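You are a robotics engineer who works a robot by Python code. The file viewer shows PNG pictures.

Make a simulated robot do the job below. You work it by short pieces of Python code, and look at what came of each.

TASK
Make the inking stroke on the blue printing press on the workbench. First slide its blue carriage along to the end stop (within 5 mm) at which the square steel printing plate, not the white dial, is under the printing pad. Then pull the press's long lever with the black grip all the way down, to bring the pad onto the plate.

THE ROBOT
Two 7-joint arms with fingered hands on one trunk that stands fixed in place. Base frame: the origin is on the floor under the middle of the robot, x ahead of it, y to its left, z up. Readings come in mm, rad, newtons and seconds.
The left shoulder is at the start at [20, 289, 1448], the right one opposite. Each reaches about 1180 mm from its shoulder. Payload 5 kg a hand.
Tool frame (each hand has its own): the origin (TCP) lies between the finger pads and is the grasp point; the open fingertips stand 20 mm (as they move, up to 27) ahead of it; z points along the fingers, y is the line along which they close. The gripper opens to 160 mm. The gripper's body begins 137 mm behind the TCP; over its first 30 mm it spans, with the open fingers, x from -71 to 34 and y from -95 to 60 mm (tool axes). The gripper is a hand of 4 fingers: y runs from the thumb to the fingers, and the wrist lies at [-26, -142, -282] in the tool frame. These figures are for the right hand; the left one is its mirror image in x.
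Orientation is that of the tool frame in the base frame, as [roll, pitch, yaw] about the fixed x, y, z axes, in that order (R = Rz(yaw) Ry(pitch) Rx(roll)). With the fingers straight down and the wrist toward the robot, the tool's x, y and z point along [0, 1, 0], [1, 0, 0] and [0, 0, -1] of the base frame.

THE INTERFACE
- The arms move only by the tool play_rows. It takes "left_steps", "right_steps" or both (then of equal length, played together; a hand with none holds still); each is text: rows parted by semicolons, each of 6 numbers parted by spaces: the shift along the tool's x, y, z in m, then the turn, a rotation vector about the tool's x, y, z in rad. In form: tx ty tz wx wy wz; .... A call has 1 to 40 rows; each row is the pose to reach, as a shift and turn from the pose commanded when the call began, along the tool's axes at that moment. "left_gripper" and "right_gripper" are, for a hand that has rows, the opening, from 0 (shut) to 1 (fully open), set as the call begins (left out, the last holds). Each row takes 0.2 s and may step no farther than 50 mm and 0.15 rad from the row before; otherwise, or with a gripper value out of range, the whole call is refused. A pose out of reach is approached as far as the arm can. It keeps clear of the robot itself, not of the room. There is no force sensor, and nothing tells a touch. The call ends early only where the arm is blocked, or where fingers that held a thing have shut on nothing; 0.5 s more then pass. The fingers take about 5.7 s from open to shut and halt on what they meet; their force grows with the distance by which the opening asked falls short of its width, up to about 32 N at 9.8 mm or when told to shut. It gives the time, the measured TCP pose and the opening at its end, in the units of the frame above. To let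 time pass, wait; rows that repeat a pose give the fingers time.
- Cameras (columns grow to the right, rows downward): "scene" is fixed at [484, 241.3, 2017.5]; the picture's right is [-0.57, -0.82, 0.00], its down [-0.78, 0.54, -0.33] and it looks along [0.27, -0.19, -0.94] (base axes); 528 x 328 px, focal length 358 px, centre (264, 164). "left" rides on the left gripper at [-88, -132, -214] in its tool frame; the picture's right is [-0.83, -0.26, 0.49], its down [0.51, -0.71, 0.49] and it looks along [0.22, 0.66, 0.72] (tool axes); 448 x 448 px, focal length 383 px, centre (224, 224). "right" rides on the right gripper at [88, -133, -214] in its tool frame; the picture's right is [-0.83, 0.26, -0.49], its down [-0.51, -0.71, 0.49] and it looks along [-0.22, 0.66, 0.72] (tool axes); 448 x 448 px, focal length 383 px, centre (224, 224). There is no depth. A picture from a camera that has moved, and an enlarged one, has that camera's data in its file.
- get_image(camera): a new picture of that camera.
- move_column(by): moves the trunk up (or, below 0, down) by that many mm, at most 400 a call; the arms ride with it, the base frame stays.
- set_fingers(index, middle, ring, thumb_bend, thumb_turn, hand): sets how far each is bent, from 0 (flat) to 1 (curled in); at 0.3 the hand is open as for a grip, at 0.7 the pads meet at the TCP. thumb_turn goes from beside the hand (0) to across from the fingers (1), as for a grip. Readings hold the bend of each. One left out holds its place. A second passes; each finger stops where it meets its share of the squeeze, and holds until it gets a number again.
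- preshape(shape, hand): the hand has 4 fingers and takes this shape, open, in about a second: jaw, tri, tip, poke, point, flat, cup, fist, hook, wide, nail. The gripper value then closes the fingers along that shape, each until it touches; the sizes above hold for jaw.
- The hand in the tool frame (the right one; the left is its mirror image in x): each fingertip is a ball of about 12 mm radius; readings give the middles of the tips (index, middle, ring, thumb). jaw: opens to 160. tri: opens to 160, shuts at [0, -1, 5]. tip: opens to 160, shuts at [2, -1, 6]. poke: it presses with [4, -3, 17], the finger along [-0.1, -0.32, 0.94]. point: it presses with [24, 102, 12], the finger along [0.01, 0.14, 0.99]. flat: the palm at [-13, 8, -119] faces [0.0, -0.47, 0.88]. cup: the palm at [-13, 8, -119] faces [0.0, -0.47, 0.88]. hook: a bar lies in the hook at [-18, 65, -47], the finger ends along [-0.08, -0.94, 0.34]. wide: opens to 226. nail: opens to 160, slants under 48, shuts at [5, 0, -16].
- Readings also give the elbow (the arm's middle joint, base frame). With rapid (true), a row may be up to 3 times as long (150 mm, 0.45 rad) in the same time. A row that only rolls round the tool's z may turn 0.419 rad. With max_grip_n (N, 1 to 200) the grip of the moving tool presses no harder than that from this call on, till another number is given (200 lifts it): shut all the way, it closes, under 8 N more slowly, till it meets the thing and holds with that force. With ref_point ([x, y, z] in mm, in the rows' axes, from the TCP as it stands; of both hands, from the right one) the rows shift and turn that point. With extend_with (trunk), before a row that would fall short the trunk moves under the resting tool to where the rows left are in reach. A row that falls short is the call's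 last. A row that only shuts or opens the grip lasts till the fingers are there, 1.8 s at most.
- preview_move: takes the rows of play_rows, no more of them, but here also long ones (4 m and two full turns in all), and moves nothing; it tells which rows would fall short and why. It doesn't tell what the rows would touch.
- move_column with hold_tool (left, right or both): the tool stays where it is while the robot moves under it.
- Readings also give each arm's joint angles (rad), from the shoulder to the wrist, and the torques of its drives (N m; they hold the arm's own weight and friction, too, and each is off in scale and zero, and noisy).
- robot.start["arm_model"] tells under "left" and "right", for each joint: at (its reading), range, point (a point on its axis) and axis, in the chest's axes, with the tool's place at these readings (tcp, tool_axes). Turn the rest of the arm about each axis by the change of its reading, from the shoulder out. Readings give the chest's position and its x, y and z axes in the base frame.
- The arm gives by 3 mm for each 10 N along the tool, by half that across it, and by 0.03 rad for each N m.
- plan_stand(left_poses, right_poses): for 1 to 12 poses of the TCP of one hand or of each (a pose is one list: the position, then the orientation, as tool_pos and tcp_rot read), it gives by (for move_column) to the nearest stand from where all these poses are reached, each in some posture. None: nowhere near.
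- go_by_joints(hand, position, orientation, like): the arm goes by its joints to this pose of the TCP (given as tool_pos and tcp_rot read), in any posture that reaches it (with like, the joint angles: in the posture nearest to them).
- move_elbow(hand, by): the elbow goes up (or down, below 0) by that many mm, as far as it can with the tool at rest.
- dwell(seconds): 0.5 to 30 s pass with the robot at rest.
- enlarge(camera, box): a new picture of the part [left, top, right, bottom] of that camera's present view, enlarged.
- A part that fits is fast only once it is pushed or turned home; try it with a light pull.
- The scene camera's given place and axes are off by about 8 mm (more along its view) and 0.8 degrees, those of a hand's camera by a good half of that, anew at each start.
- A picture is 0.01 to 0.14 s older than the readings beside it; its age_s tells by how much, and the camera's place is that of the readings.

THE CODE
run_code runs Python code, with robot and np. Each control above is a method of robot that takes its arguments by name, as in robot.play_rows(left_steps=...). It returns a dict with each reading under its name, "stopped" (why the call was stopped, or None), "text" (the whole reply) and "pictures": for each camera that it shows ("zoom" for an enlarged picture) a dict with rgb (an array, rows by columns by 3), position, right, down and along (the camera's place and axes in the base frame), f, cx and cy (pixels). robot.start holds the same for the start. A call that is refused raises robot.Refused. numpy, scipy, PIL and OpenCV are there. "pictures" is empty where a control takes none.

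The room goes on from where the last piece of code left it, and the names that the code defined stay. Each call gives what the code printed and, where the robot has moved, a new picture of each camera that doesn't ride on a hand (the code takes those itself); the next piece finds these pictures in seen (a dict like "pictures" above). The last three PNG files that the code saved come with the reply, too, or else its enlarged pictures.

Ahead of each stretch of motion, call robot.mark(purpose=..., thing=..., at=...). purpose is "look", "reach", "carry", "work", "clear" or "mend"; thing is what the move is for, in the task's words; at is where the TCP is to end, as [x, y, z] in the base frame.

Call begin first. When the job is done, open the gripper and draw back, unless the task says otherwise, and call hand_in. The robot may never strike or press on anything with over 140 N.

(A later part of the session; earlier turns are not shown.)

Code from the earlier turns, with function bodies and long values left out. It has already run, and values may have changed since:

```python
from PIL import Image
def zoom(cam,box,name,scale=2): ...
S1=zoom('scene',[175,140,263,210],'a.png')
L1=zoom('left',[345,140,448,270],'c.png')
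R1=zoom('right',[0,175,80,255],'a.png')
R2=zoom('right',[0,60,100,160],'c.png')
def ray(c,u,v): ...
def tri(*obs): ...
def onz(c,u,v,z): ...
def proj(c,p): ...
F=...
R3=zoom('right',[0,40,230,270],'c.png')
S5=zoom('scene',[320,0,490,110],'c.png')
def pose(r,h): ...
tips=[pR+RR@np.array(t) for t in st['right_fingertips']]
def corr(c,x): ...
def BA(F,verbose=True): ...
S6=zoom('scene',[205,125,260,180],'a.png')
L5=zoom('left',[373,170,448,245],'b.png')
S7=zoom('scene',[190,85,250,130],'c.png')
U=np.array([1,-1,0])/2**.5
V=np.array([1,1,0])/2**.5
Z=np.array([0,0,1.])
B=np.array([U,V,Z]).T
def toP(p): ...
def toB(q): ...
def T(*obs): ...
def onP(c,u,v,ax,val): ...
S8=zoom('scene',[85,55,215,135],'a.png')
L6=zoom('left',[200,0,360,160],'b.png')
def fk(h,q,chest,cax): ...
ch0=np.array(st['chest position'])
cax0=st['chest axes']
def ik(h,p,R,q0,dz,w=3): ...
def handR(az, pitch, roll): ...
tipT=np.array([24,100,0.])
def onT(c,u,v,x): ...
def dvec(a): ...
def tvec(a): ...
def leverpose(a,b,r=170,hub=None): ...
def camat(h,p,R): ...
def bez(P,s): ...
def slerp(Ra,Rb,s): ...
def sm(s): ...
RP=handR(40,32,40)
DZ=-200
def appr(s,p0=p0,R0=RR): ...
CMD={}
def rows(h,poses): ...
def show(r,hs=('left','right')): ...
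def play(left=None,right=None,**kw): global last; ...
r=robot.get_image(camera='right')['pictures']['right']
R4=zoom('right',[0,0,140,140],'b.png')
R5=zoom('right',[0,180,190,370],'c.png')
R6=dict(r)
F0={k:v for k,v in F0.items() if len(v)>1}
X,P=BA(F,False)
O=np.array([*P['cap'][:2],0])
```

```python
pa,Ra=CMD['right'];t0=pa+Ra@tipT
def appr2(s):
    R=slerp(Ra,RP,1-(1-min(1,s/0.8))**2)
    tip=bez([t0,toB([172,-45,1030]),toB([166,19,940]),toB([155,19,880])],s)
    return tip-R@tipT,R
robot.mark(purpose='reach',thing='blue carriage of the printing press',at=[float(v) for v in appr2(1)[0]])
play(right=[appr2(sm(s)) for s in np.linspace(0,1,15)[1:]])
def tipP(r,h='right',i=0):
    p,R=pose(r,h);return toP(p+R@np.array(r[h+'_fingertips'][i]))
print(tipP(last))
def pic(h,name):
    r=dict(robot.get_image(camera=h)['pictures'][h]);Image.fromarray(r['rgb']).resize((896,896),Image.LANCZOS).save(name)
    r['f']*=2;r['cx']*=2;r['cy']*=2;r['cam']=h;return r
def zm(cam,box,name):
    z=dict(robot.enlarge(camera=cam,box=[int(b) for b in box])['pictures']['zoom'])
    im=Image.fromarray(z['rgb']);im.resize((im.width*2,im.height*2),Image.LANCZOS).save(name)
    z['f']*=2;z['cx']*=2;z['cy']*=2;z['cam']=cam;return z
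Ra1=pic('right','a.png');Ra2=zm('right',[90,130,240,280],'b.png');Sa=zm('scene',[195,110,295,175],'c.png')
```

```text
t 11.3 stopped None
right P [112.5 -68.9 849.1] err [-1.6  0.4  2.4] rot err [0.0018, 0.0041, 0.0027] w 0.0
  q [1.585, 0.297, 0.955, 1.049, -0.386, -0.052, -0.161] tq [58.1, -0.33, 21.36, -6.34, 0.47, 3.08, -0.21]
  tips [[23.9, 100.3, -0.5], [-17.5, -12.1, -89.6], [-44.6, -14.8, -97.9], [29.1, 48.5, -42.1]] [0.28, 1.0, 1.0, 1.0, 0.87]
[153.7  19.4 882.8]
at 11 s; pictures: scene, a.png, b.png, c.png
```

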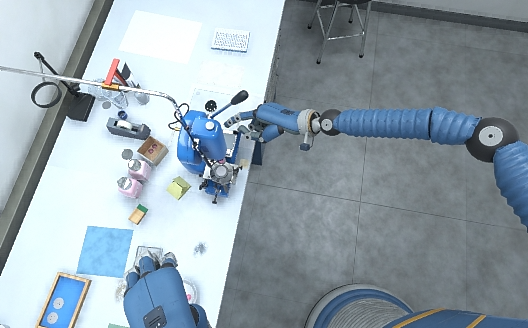

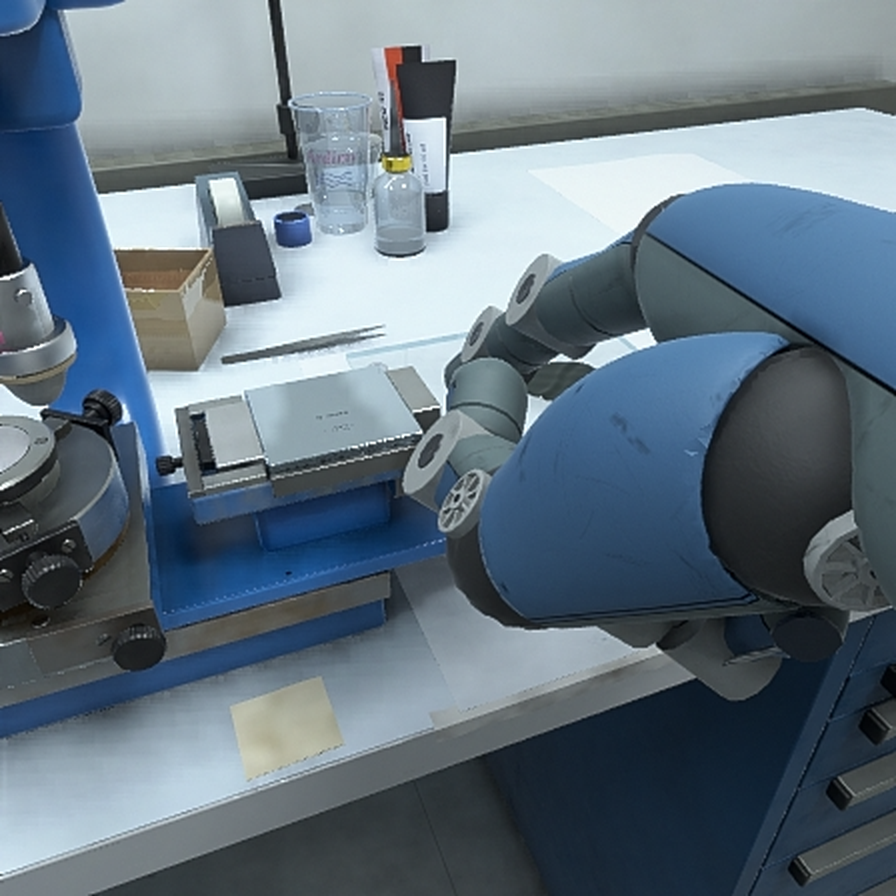

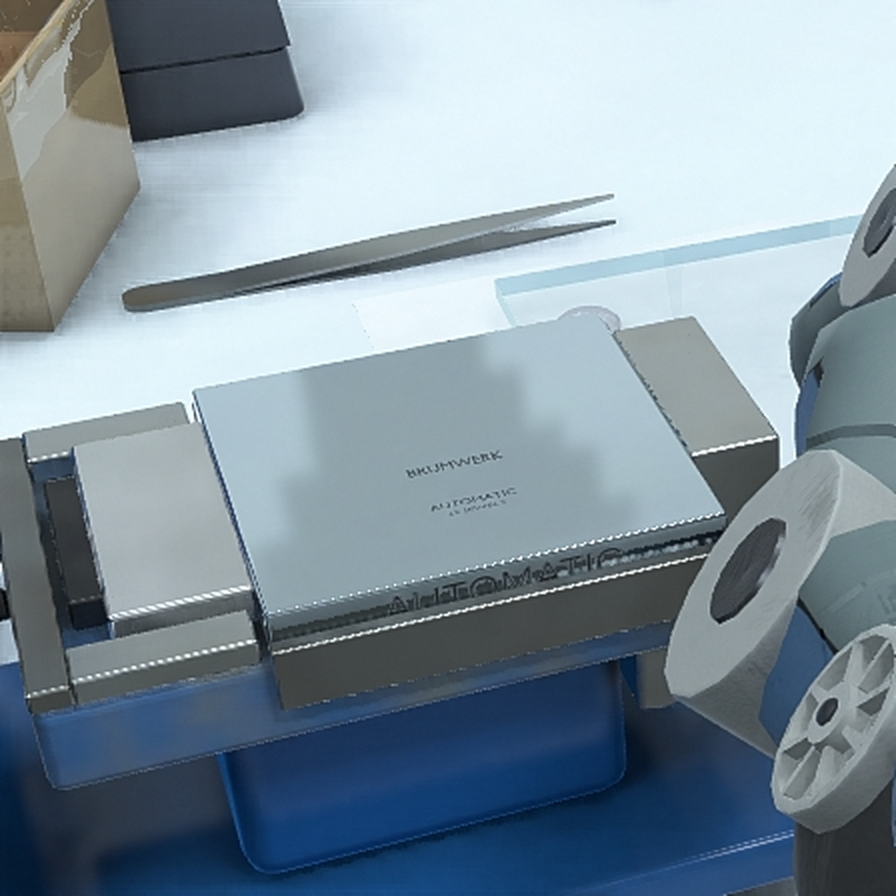

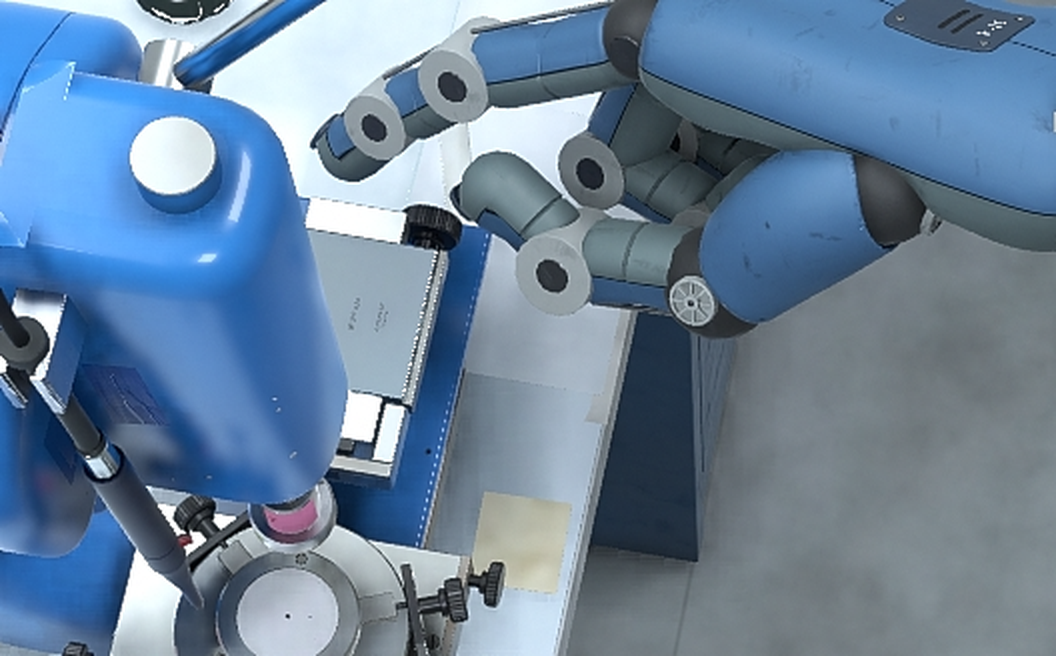

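```python
F['text'].append((Ra2,454,464));F['blk1'].append((Ra2,694,317));F['blk2'].append((Ra2,778,436));F['tw'].append((Ra2,613,196));F['g4'].append((Ra2,495,280));F['hole'].append((Ra1,289,573));F['tape'].append((Ra1,321,676));F['tape2'].append((Ra1,344,744))
X,P=BA(F,False)
O=np.array([*P['cap'][:2],0]);print(O)
for k in ['dial','text','blk1','blk2','knob','car far front','hole','cap','griptip']: print(k,toP(P[k]))
print('thumb ip',T((Sa,551,275),(Ra2,748,570)),'thumb tip',tipP(last,i=3),'index',tipP(last),proj(corr(Sa,X),toB(tipP(last))))
print('dip',T((Sa,373,128),(Ra1,477,333)),'pad tip',onP(Ra1,40,406,1,0))
```

```text
cost 21.247792783865677 108 bench 800.6731587597545 2.1896170612736117
scene [-5.2 -2.3 -1.8] [0.34, -0.67, -0.41]
left [3.2 0.8 2. ] [-0.57, 0.18, -0.48]
right [-2.1  0.1  5.3] [-0.04, -0.13, -0.16]
[898.3 141.4   0. ]
dial [-25.5   0.8 904.6]
text [ 89.7   6.6 887.7]
blk1 [129.6  30.4 888. ]
blk2 [129.6  -2.9 888. ]
knob [135.   -9.8 870.2]
car far front [149.4 -25.  841.1]
hole [ 61.8 -21.8 842. ]
cap [   0.     0.  1196.7]
griptip [  44.4  -90.9 1306.7]
thumb ip (array([105.8, -59.9, 911.1]), [0.3, 0.3]) thumb tip [135.2 -41.1 909. ] index [154.6  17.  882.8] [367.  144.7]
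dip (array([149.9,  11.2, 908.1]), [0.3, 0.3]) pad tip [ -2.1   0.  917. ]
at 11 s; pictures: none, as the robot has not moved
```

```python
pa,Ra=CMD['right']
def push(d): return (pa-U*d+(V*1.5-Z*1.5)*min(1,d/10),Ra)
robot.mark(purpose='work',thing='blue carriage: slide it to the end stop',at=[float(v) for v in push(102)[0]])
ds=[2,6,11,16,23,32,42,53,64,74,83,90,95,99,101,102]
play(right=[push(d) for d in ds]);print(tipP(last))
Rb1=pic('right','a.png');Rb2=zm('right',[90,130,240,280],'b.png');Sb=zm('scene',[180,135,280,225],'c.png')
```

```text
t 14.7 stopped None
right P [ 13.1 -70.7 846.3] err [ 0.1 -0.4  1.1] rot err [0.004, 0.0063, -0.0048] w 0.0
  q [1.717, 0.208, 0.761, 1.307, -0.255, 0.209, -0.079] tq [55.62, -1.88, 20.55, -8.07, -0.59, 2.51, -0.25]
  tips [[23.9, 100.3, -0.5], [-17.5, -12.1, -89.6], [-44.6, -14.8, -97.9], [29.1, 48.5, -42.1]] [0.28, 1.0, 1.0, 1.0, 0.87]
[ 55.   17.3 880.1]
at 15 s; pictures: scene, a.png, b.png, c.png
```

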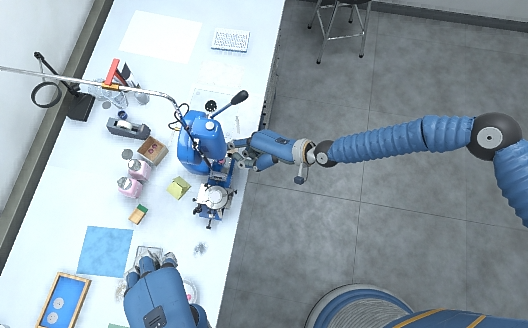

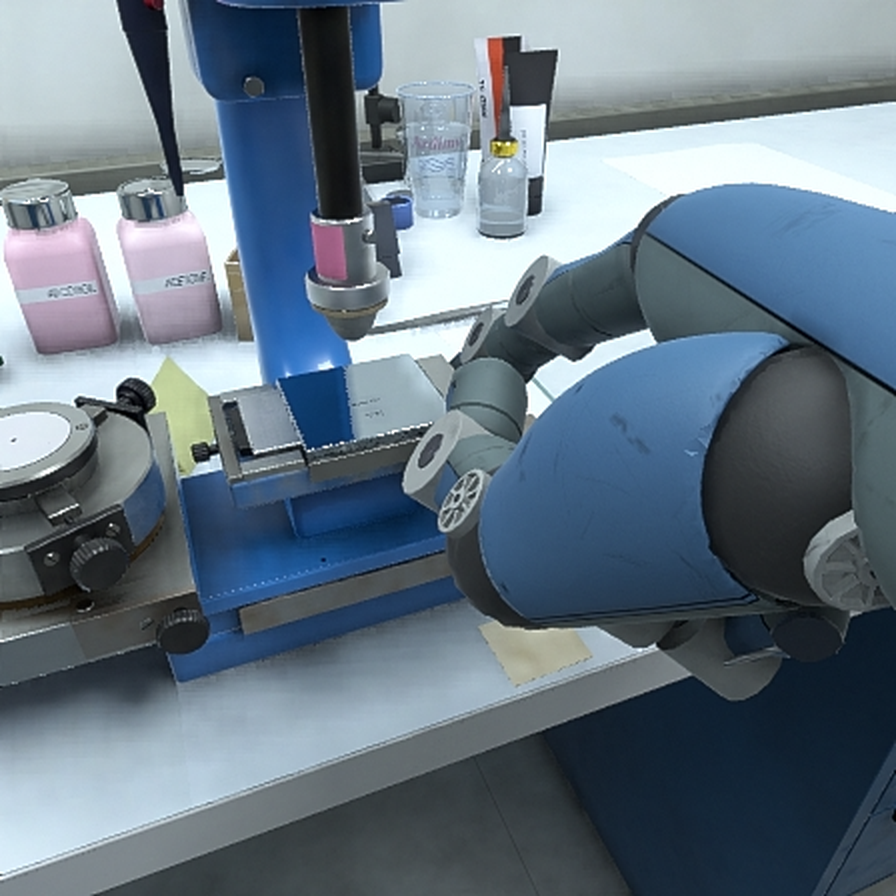

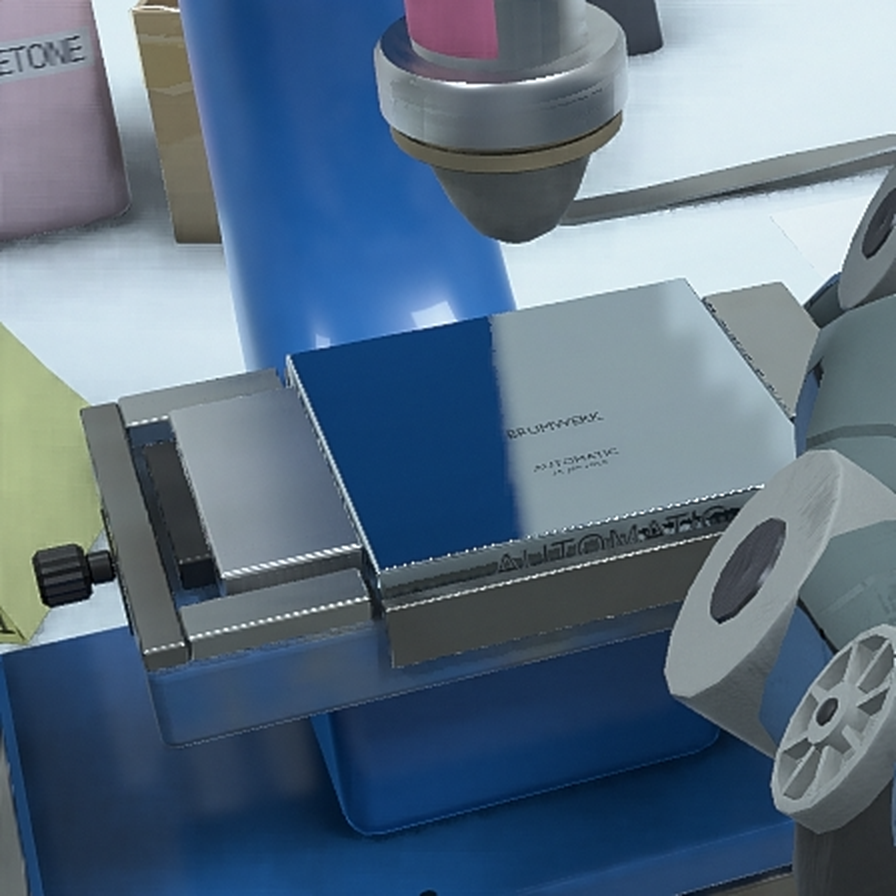

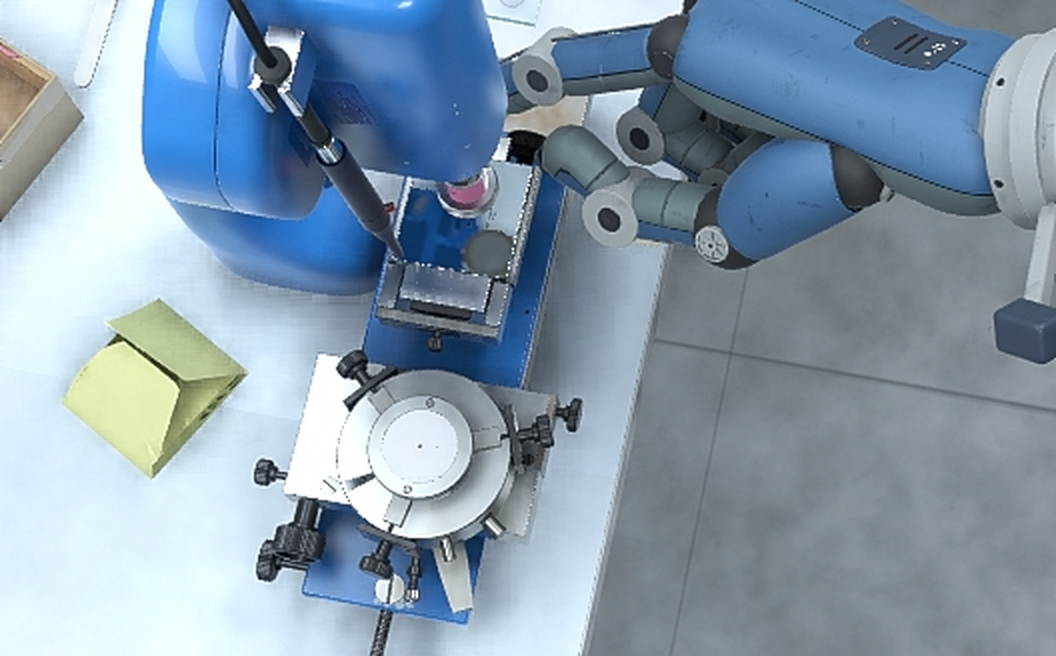

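```python
def dial_u():
    z=zm('scene',[190,175,245,215],'d.png')
    g=z['rgb'].astype(float).mean(2)
    c=proj(corr(z,X),toB([-114,0.8,904.6]))/2
    x0,y0=int(c[0]),int(c[1]);w=16
    sub=g[y0-w:y0+w,x0-w:x0+w];iy,ix=np.unravel_index(sub.argmin(),sub.shape)
    s=g[y0-w+iy-3:y0-w+iy+4,x0-w+ix-3:x0-w+ix+4];s=np.clip(np.median(s)-s-10,0,None)
    yy,xx=np.mgrid[-3:4,-3:4];u=(x0-w+ix+(s*xx).sum()/s.sum()+.5)*2;v=(y0-w+iy+(s*yy).sum()/s.sum()+.5)*2
    return onP(z,u,v,2,904.6).round(2).tolist(),(round(u),round(v))
print(onP(S1,548,291,2,904.6),onP(Sb,420,446,2,904.6),dial_u())
print('text',onP(Rb2,555,425,2,887.7),'pad',onP(Rb2,517,243,1,0),onP(Rb2,502,85,1,0),'dial',T((Sb,420,446),(Rb1,14,440)))
def wrench(r,r0,h):
    q=r[h+'_joint angles'];p,R,pts,axs=fk(h,q,np.array(r['chest position']),r['chest axes'])
    return q,p,pts,axs
rb=last
```

```text
[-25.5   0.9 904.6] [-111.8    0.3  904.6] ([-111.87, 0.1, 904.6], (491, 348))
text [  4.5   8.  887.7] pad [ -0.1   0.  918.1] [ -0.1   0.  937.6] dial (array([-111.4,    0.4,  905.1]), [0.5, 0.5])
at 15 s; pictures: d.png
```

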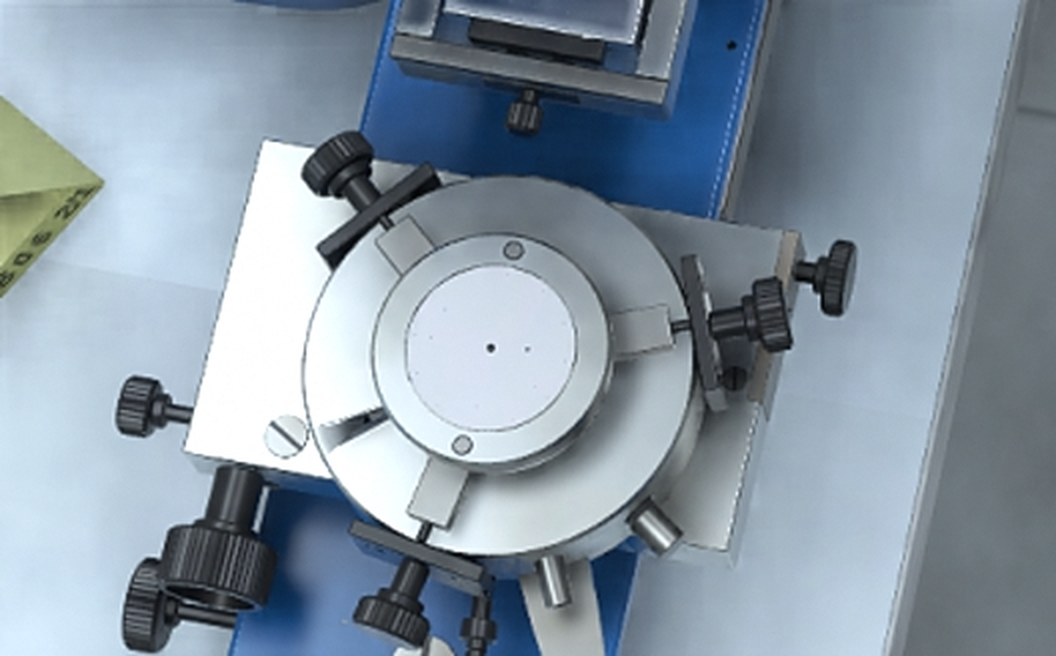

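```python
robot.mark(purpose='work',thing='blue carriage: seat it against the end stop',at=[float(v) for v in push(110)[0]])
play(right=[push(d) for d in [104,106.5,108.5,110]]);print(tipP(last))
Rc2=zm('right',[90,130,240,280],'b.png');print(dial_u())
```

```text
t 15.8 stopped None
right P [  7.7 -70.7 845.5] err [ 2.7 -0.4  0.3] rot err [0.0011, 0.0079, -0.0126] w 153.5
  q [1.731, 0.195, 0.744, 1.325, -0.232, 0.227, -0.073] tq [55.53, -3.1, 21.56, -5.47, -0.89, 2.38, -0.44]
  tips [[23.0, 101.0, -1.1], [-17.5, -12.1, -89.6], [-44.6, -14.8, -97.9], [29.1, 48.5, -42.1]] [0.28, 1.0, 1.0, 1.0, 0.87]
[ 51.7  16.9 879.1]
([-115.54, 0.11, 904.6], (487, 366))
at 16 s; pictures: scene, b.png, d.png
```

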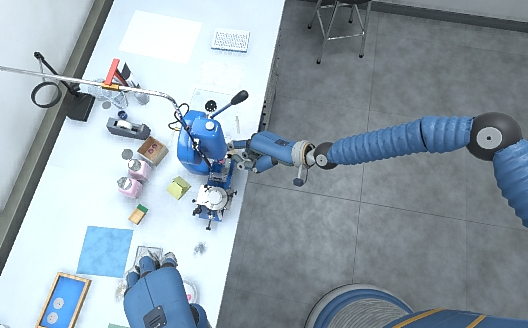

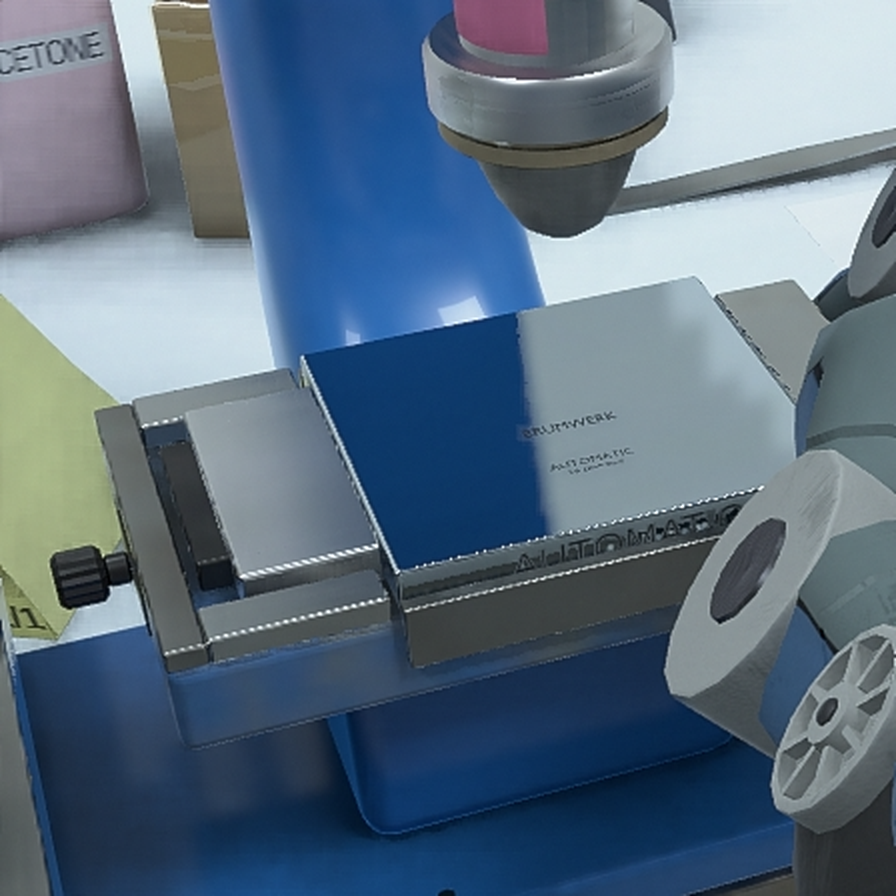

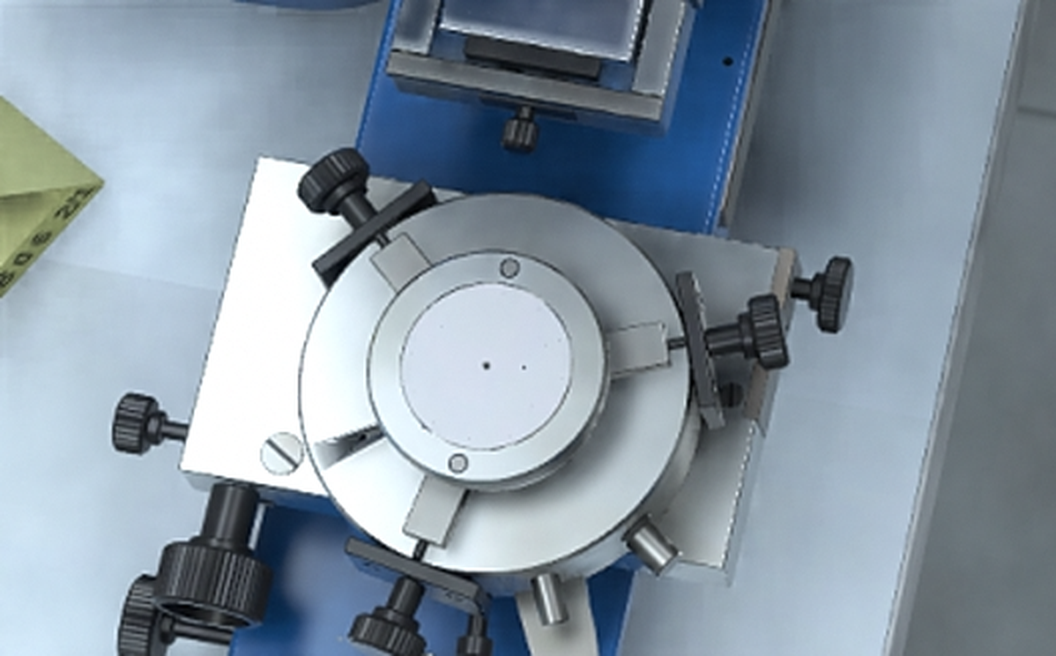

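```python
ent=T((S7,396,472),(R4,255,410))[0];tip=toP(P['griptip']);d=(tip-ent)/np.linalg.norm(tip-ent)
print(ent,tip,d.round(3).tolist())
for k in [8,10,12,14]: print(k,proj(corr(R4,X),toB(ent-d*k)))
print('hub top/bottom',onP(R4,255,366,1,20),onP(R4,277,526,1,20))
HUB=ent-d*11;HUB[0]=(ent[0]+3*tip[0])/4;A_0=np.degrees(np.arctan2(-d[1],d[2]));print(HUB,A_0,np.linalg.norm(tip-HUB))
BT=15;RG=168
pg,Rg=leverpose(A_0,BT,RG)
pl,Rl=CMD['left'];pre=pg-70*Rg[:,2]
def lapp(s):
    return bez([pl,pl+np.array([50,-70,70]),pre-130*Rg[:,2],pre],s),slerp(Rl,Rg,1-(1-min(1,s/0.9))**1.5)
pr,Rr=CMD['right']
def rret(s): return bez([pr,pr+B@[55,0,8],pr+B@[75,-60,25],pr+B@[75,-250,25]],s),Rr
N=22
LP=[lapp(sm(s)) for s in np.linspace(0,1,N+1)[1:]];RPp=[rret(sm(s)) for s in np.linspace(0,1,N+1)[1:]]
print(robot.preview_move(left_steps=rows('left',LP),right_steps=rows('right',RPp))['text'])
print(robot.preview_move(left_steps=rows('left',LP+[leverpose(a,BT,RG) for a in np.arange(A_0,150,10)]))['text'])
q=np.array(last['left_joint angles'])
for i,(p,R) in enumerate(LP+[leverpose(a,BT,RG) for a in np.arange(A_0,150,5)]):
    q,e=ik('left',p,R,q,DZ)
    if i%3==1: print(i,q.round(2).tolist(),round(e,1),'elbow',toP(fk('left',q,ch0+[0,0,DZ],cax0)[2][3]),'tcp',toP(p),'ring',toP(p+R@[62,70,0]),'knuckle',toP(p+R@[80,63,-119]))
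```

```text
[  43.8   14.5 1151.4] [  44.4  -90.9 1306.7] [0.003, -0.562, 0.827]
8 [261.4 449.7]
10 [263.1 459.2]
12 [264.8 468.6]
14 [266.4 477.9]
hub top/bottom [  44.9   20.  1155.1] [  43.9   20.  1134.2]
[  44.2   20.7 1142.3] 34.169666003617934 198.63100885331988
every row is in reach
left fingertips at the last pose, as now bent (base frame): [[905.0, 142.0, 1351.0], [918.0, 154.0, 1326.0], [928.0, 171.0, 1304.0], [771.0, 78.0, 1242.0]]
right fingertips at the last pose, as now bent (base frame): [[821.0, -108.0, 905.0], [713.0, -208.0, 932.0], [716.0, -236.0, 923.0], [765.0, -135.0, 931.0]]
every row is in reach
left fingertips at the last pose, as now bent (base frame): [[840.0, -19.0, 1049.0], [853.0, -8.0, 1074.0], [859.0, 7.0, 1099.0], [911.0, 123.0, 954.0]]
1 [2.83, 1.13, 0.73, 2.07, 1.67, 1.17, -2.3] 0.0 elbow [-942.2 -173.  1440.2] tcp [-400.2  -55.2 1227.7] ring [-394.4   38.2 1226.7] knuckle [-418.4   47.6 1344.5]
4 [2.83, 1.25, 0.75, 2.1, 1.63, 1.02, -2.22] 0.0 elbow [-967.  -168.1 1396.9] tcp [-368.5  -57.4 1247.8] ring [-362.    35.8 1243.5] knuckle [-413.3   51.1 1351.5]
7 [2.75, 1.34, 0.75, 2.14, 1.48, 0.7, -2.03] 0.0 elbow [-978.8 -161.  1354.8] tcp [-309.7  -56.2 1272.2] ring [-300.7   36.5 1263.7] knuckle [-385.    59.1 1346.9]
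10 [2.37, 1.32, 0.95, 2.13, 0.83, 0.35, -1.35] 0.1 elbow [-948.5 -135.8 1333.8] tcp [-230.1  -51.3 1290.5] ring [-217.4   40.6 1278.9] knuckle [-324.5   68.2 1327. ]
13 [1.67, 1.2, 1.54, 2.05, -0.06, 0.38, -0.54] 0.1 elbow [-873.9  -92.6 1265.8] tcp [-145.7  -48.1 1298.2] ring [-129.6   43.  1285.2] knuckle [-245.2   72.7 1301.8]
16 [1.42, 1.02, 1.75, 1.93, -0.38, 0.46, -0.31] 0.0 elbow [-797.9  -74.2 1213.8] tcp [ -75.1  -50.9 1297. ] ring [ -57.1   39.9 1283.7] knuckle [-173.8   69.9 1283.4]
19 [1.41, 0.92, 1.75, 1.86, -0.39, 0.48, -0.31] 0.0 elbow [-754.   -69.8 1206.4] tcp [ -32.2  -56.9 1292.7] ring [ -14.1   33.9 1279.4] knuckle [-130.9   63.9 1278. ]
22 [1.41, 0.75, 1.73, 1.72, -0.41, 0.52, -0.33] 0.0 elbow [-676.6  -72.6 1197.5] tcp [  44.2  -73.7 1281.3] ring [  62.3   17.1 1268. ] knuckle [ -54.4   47.1 1266.6]
25 [1.34, 0.74, 1.74, 1.75, -0.68, 0.52, -0.38] 0.0 elbow [-675.7  -76.  1173.9] tcp [  44.2 -106.5 1252.2] ring [  62.3  -15.3 1262.8] knuckle [ -54.4   14.  1269.2]
28 [1.28, 0.73, 1.73, 1.75, -0.97, 0.51, -0.41] 0.0 elbow [-675.6  -80.3 1151.8] tcp [  44.2 -130.6 1215.5] ring [  62.3  -45.3 1249.4] knuckle [ -54.4  -18.6 1263.1]
31 [1.25, 0.72, 1.7, 1.71, -1.29, 0.51, -0.38] 0.0 elbow [-675.4  -83.7 1137.6] tcp [  44.2 -144.4 1173.9] ring [  62.3  -70.8 1228.6] knuckle [ -54.4  -48.6 1248.9]
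34 [1.26, 0.71, 1.61, 1.65, -1.59, 0.55, -0.33] 0.0 elbow [-672.1  -84.2 1137.4] tcp [  44.2 -146.9 1130.1] ring [  62.3  -90.  1202. ] knuckle [ -54.4  -73.8 1227.3]
37 [1.29, 0.7, 1.5, 1.56, -1.83, 0.61, -0.31] 0.0 elbow [-664.5  -83.5 1144. ] tcp [  44.2 -138.  1087.1] ring [  62.3 -101.7 1171.4] knuckle [ -54.4  -92.6 1200. ]
40 [1.32, 0.68, 1.41, 1.45, -2.03, 0.68, -0.34] 0.0 elbow [-653.4  -83.5 1151.4] tcp [  44.2 -118.3 1048. ] ring [  62.3 -105.  1138.7] knuckle [ -54.4 -103.6 1168.7]
43 [1.35, 0.65, 1.33, 1.32, -2.2, 0.75, -0.39] 0.0 elbow [-639.8  -84.5 1158.4] tcp [  44.2  -89.2 1015.2] ring [  62.3  -99.8 1106.3] knuckle [ -54.4 -106.2 1135.6]
at 16 s; pictures: scene
```

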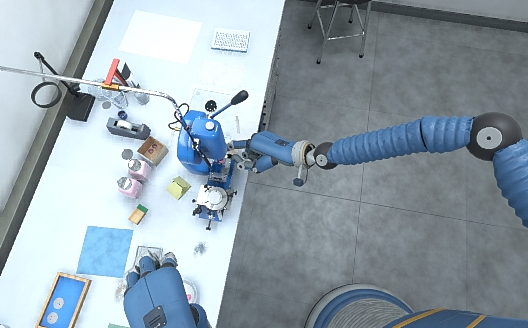

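```python
print('hose apex',T((S8,728,480),(L6,664,515)))
HUB=np.array([44.2,19.0,1144.9]);A_0=np.degrees(np.arctan2(HUB[1]-tip[1],tip[2]-HUB[2]));RG=166
pg,Rg=leverpose(A_0,BT,RG);pre=pg-70*U
def lapp(s):
    return bez([pl,pl+B@[80,-25,70],pre-130*U-10*V,pre],s),slerp(Rl,Rg,1-(1-min(1,s/0.9))**1.5)
LP=[lapp(sm(s)) for s in np.linspace(0,1,N+1)[1:]]
hose=T((S8,728,480),(L6,664,515))[0]
dm=min(np.linalg.norm(toP(p+R@x)-hose) for p,R in LP+[(pg-k*U,Rg) for k in range(0,70,10)] for x in [[62,70,0],[62,75,-52],[80,63,-119]]);print(dm)
assert dm>25
robot.mark(purpose='reach',thing="the press's long lever with the black grip",at=[float(v) for v in pg])
play(left=LP,right=RPp,left_gripper=0.42)
La=pic('left','a.png');Rd=pic('right','b.png');Sd=zm('scene',[150,70,280,190],'c.png')
```

```text
hose apex (array([  15.3,   97.2, 1196.8]), [0.5, 0.5])
105.3826800838965
t 21.6 stopped None
left P [ -26.4  -76.  1283.8] err [-0.6 -1.7  1.6] rot err [0.003, -0.0003, 0.0061] w 67.7
  q [1.7, 0.915, 1.367, 1.922, -0.529, 0.634, -0.026] tq [43.0, -0.04, 29.93, -2.89, -3.21, 2.51, -0.15]
  tips [[-10.4, 46.2, 5.6], [19.1, 45.7, 6.2], [48.2, 46.6, -0.5], [0.2, -48.4, 5.6]] [0.53, 0.53, 0.53, 0.53, 1.0]
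right P [  79.4 -319.   869.4] err [-0.6  1.2 -0.8] rot err [0.0001, 0.0062, 0.0014] w 153.5
  q [1.868, 0.773, 0.702, 1.834, -0.459, 0.241, -0.211] tq [45.45, -6.41, 23.51, -1.27, -0.36, 2.88, -0.35]
  tips [[24.2, 99.7, -0.6], [-17.5, -12.1, -89.6], [-44.6, -14.8, -97.9], [29.1, 48.5, -42.1]] [0.28, 1.0, 1.0, 1.0, 0.87]
at 22 s; pictures: scene, a.png, b.png, c.png
```

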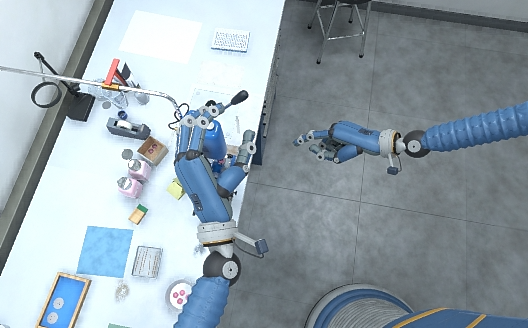

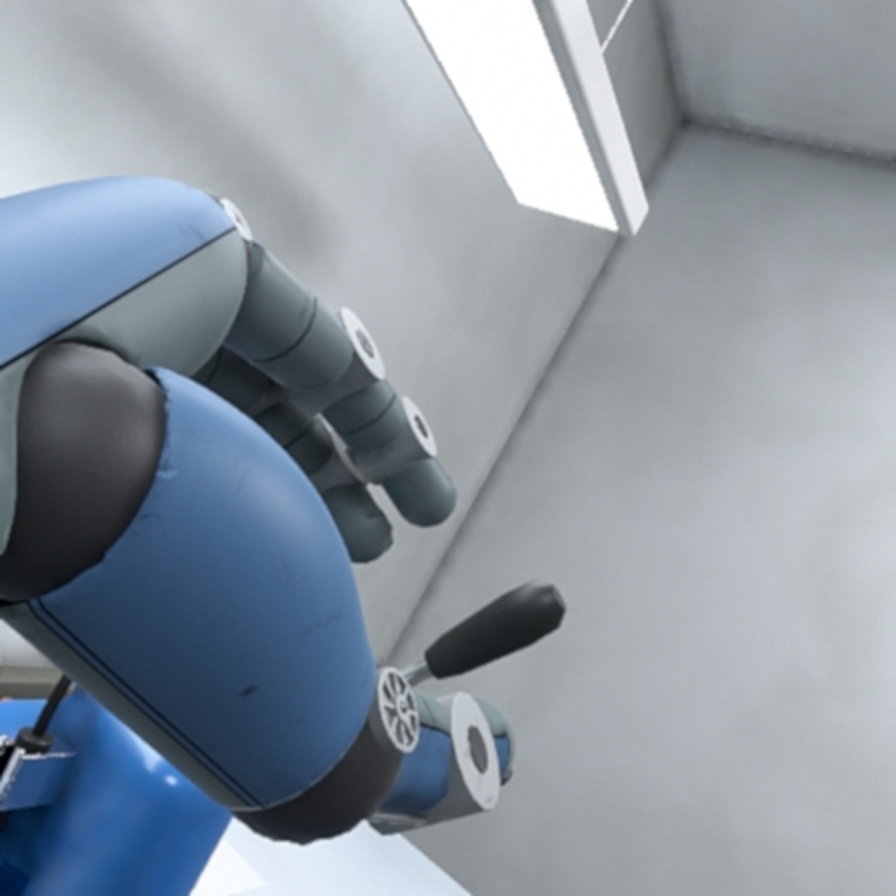

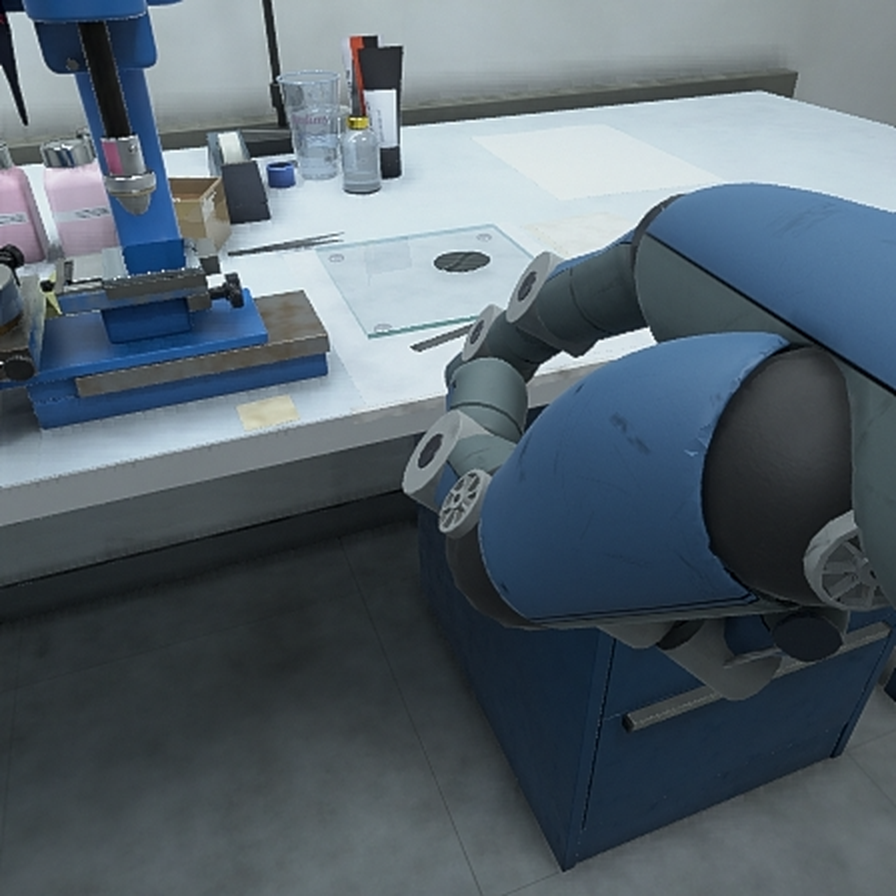

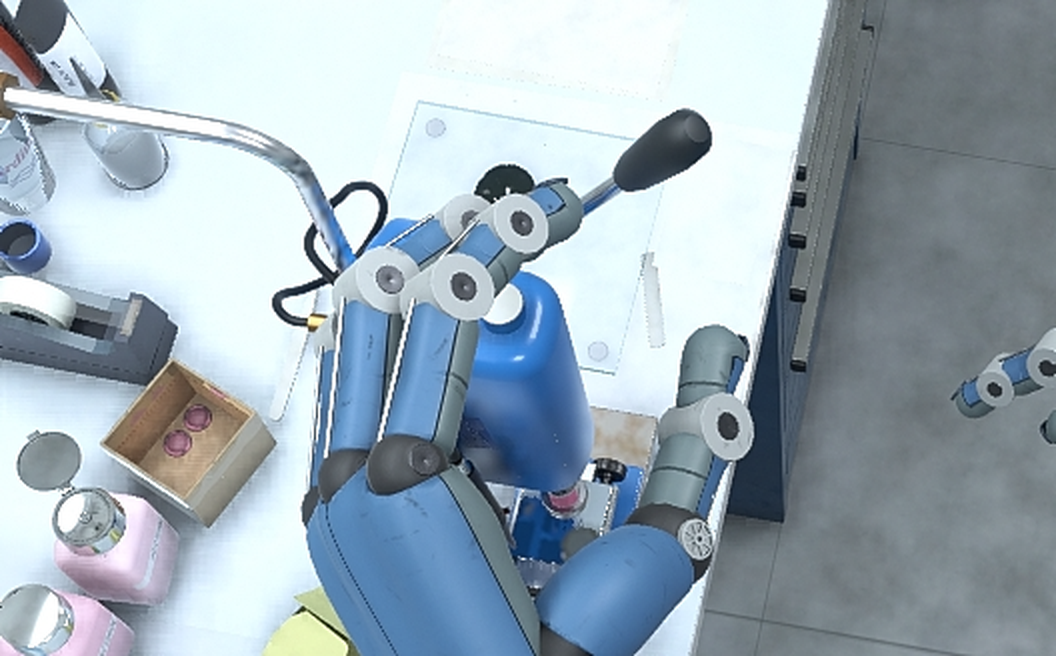

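```python
Lb=zm('left',[195,270,295,370],'a.png')
from PIL import ImageDraw
im=Image.open('a.png');dr=ImageDraw.Draw(im)
for rr in [110,130,166,np.linalg.norm(tip-HUB)]:
    x,y=proj(corr(Lb,X),toB(HUB+rr*dvec(A_0)));dr.ellipse([x-4,y-4,x+4,y+4],fill='red')
im.save('a.png')
Re=zm('right',[25,55,140,180],'b.png');print(A_0,Lb['f']/np.linalg.norm(Lb['position']-pg))
print('pad',onP(Rd,139,215,1,0),'car end',onP(Rd,268,333,1,-25))
```

```text
34.19565986685149 10.368612267801103
pad [  1.6   0.  919.2] car end [ 61.7 -25.  842.5]
at 22 s; pictures: a.png, b.png
```

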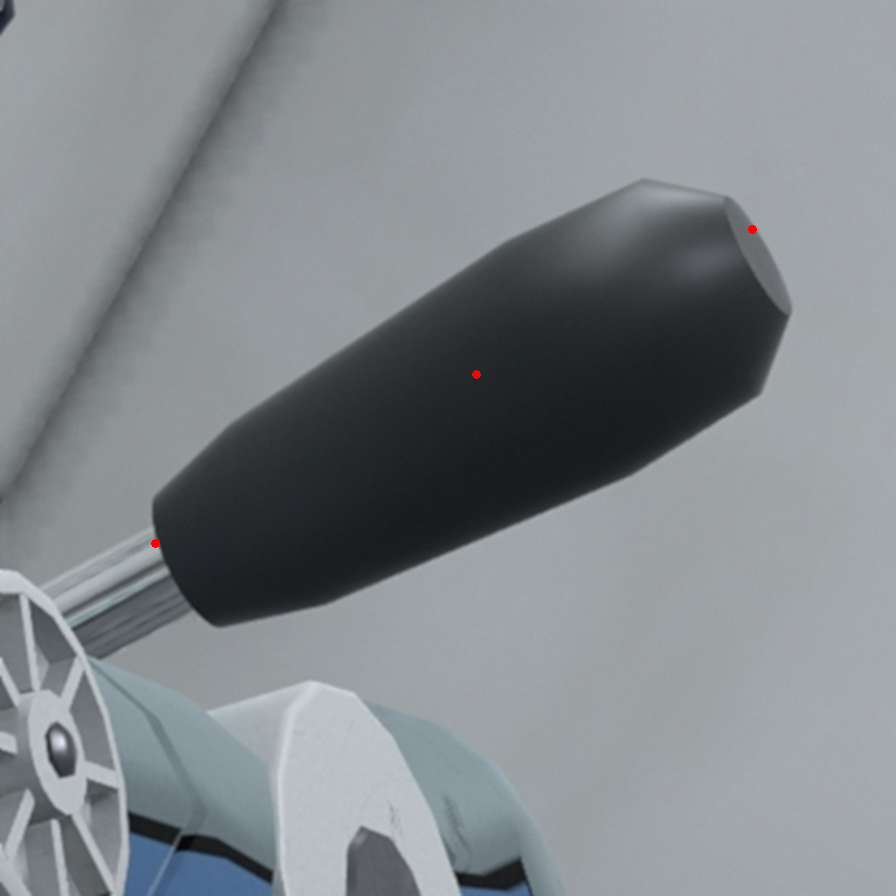

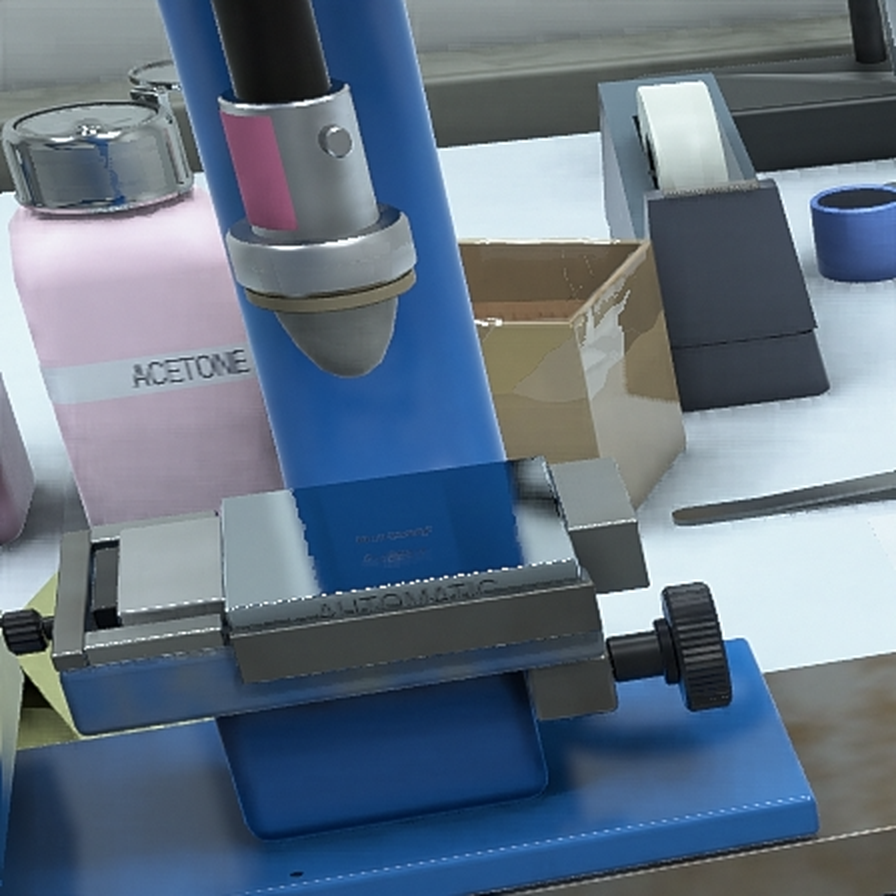

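```python
HUB=np.array([44.2,18.5,1143.0])
def lev(a):
    p,R=leverpose(a,BT,RG);return p+3*R[:,2],R
pg,Rg=lev(A_0);pa,_=CMD['left']
robot.mark(purpose='reach',thing="the press's long lever with the black grip",at=[float(v) for v in pg])
play(left=[(pa+(pg-pa)*sm(s),Rg) for s in np.linspace(0,1,7)[1:]],left_gripper=0.3)
play(left=[(pg,Rg)],left_gripper=0.0)
rg=last
Lc=zm('left',[140,190,300,350],'a.png');Se=zm('scene',[170,60,280,150],'b.png')
```

```text
t 23.3 stopped None
left P [  47.2  -76.1 1281.7] err [ 0.1 -0.7  1.8] rot err [0.002, -0.0015, -0.0013] w 49.0
  q [1.67, 0.756, 1.393, 1.758, -0.522, 0.628, -0.023] tq [47.46, -0.56, 30.31, -2.64, -3.07, 2.71, -0.26]
  tips [[-9.8, 36.1, 6.1], [19.0, 36.4, 6.0], [48.0, 37.2, 0.0], [-0.3, -38.1, 2.8]] [0.58, 0.58, 0.58, 0.58, 1.0]
t 25.6 stopped None
left P [  46.9  -77.4 1281.7] err [-0.2 -2.   1.8] rot err [0.009, -0.0026, 0.0054] w 11.4
  q [1.667, 0.752, 1.395, 1.756, -0.531, 0.632, -0.023] tq [46.49, 0.03, 30.39, -2.07, -3.1, 2.41, 0.09]
  tips [[-10.4, 17.0, 6.2], [19.3, 16.0, 6.2], [49.5, 13.3, 0.9], [0.1, -19.5, 3.6]] [0.68, 0.68, 0.7, 0.66, 1.0]
at 26 s; pictures: scene, a.png, b.png
```

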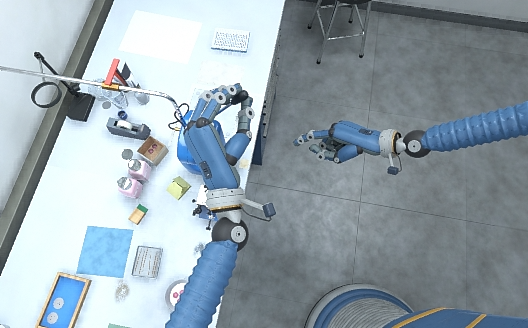

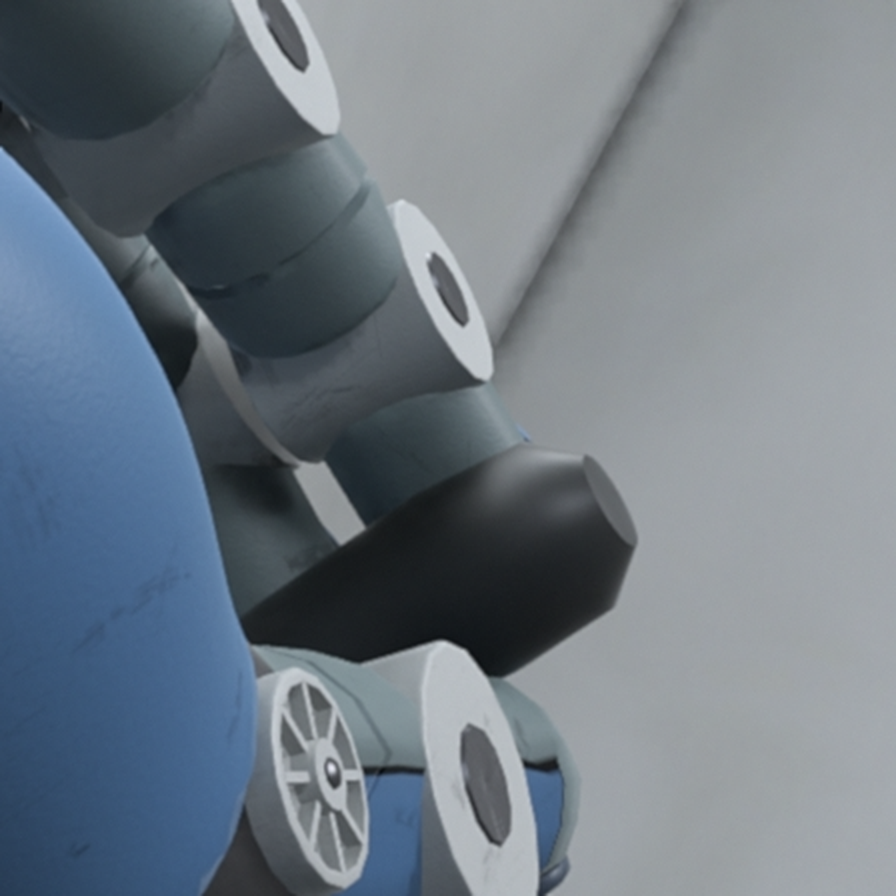

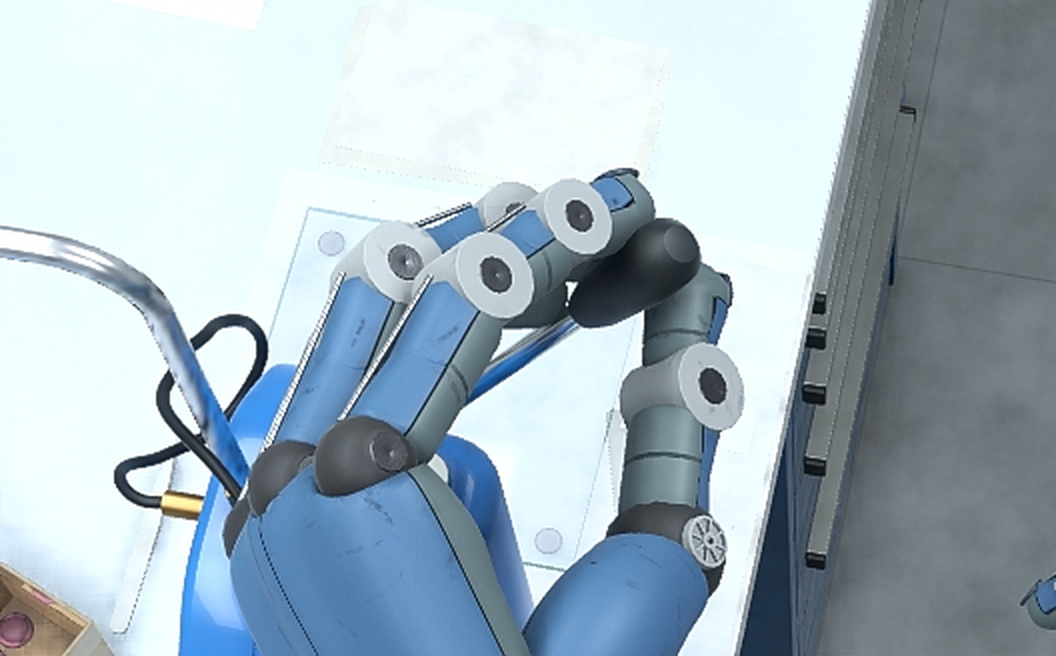

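```python
Re=zm('right',[25,55,140,180],'b.png')
robot.mark(purpose='work',thing="long lever with the black grip: pull it all the way down",at=[float(v) for v in lev(A_0+35)[0]])
play(left=[lev(A_0+35*sm(s)) for s in np.linspace(0,1,10)[1:]])
Rf=zm('right',[25,55,140,180],'b.png');Ld=zm('left',[140,190,300,350],'a.png');Sf=zm('scene',[190,70,310,160],'c.png')
import cv2
def shift(a,b,box):
    x0,y0,x1,y1=[v//2 for v in box]
    m=cv2.matchTemplate(b['rgb'],a['rgb'][y0:y1,x0:x1].copy(),cv2.TM_CCOEFF_NORMED);_,s,_,l=cv2.minMaxLoc(m)
    return 2*(l[0]-x0),2*(l[1]-y0),round(s,2)
def padz(z):
    dx,dy,s=shift(Re,z,[240,110,370,270]);return onP(z,357+dx,378+dy,1,0),dx,dy,s,shift(Re,z,[560,460,740,720])
print(padz(Re),padz(Rf),onP(Re,397,548,1,0))
```

```text
t 27.9 stopped None
left P [  48.3 -138.  1203.9] err [ 1.2 -1.1  2.7] rot err [0.0121, -0.0034, -0.0001] w 11.3
  q [1.6, 0.717, 1.283, 1.761, -1.042, 0.747, -0.208] tq [42.42, 1.73, 26.11, -0.51, -1.6, 3.09, 0.31]
  tips [[-10.4, 17.0, 6.2], [20.2, 15.2, 6.4], [48.9, 12.0, 1.2], [0.1, -19.5, 3.6]] [0.68, 0.68, 0.7, 0.66, 1.0]
(array([ -0.1,   0. , 917.3]), 0, 0, 1.0, (0, 0, 1.0)) (array([ -0. ,   0. , 889.6]), 40, 162, 0.84, (2, 0, 0.98)) [ -0.3   0.  888.1]
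at 28 s; pictures: scene, b.png, a.png, c.png
```

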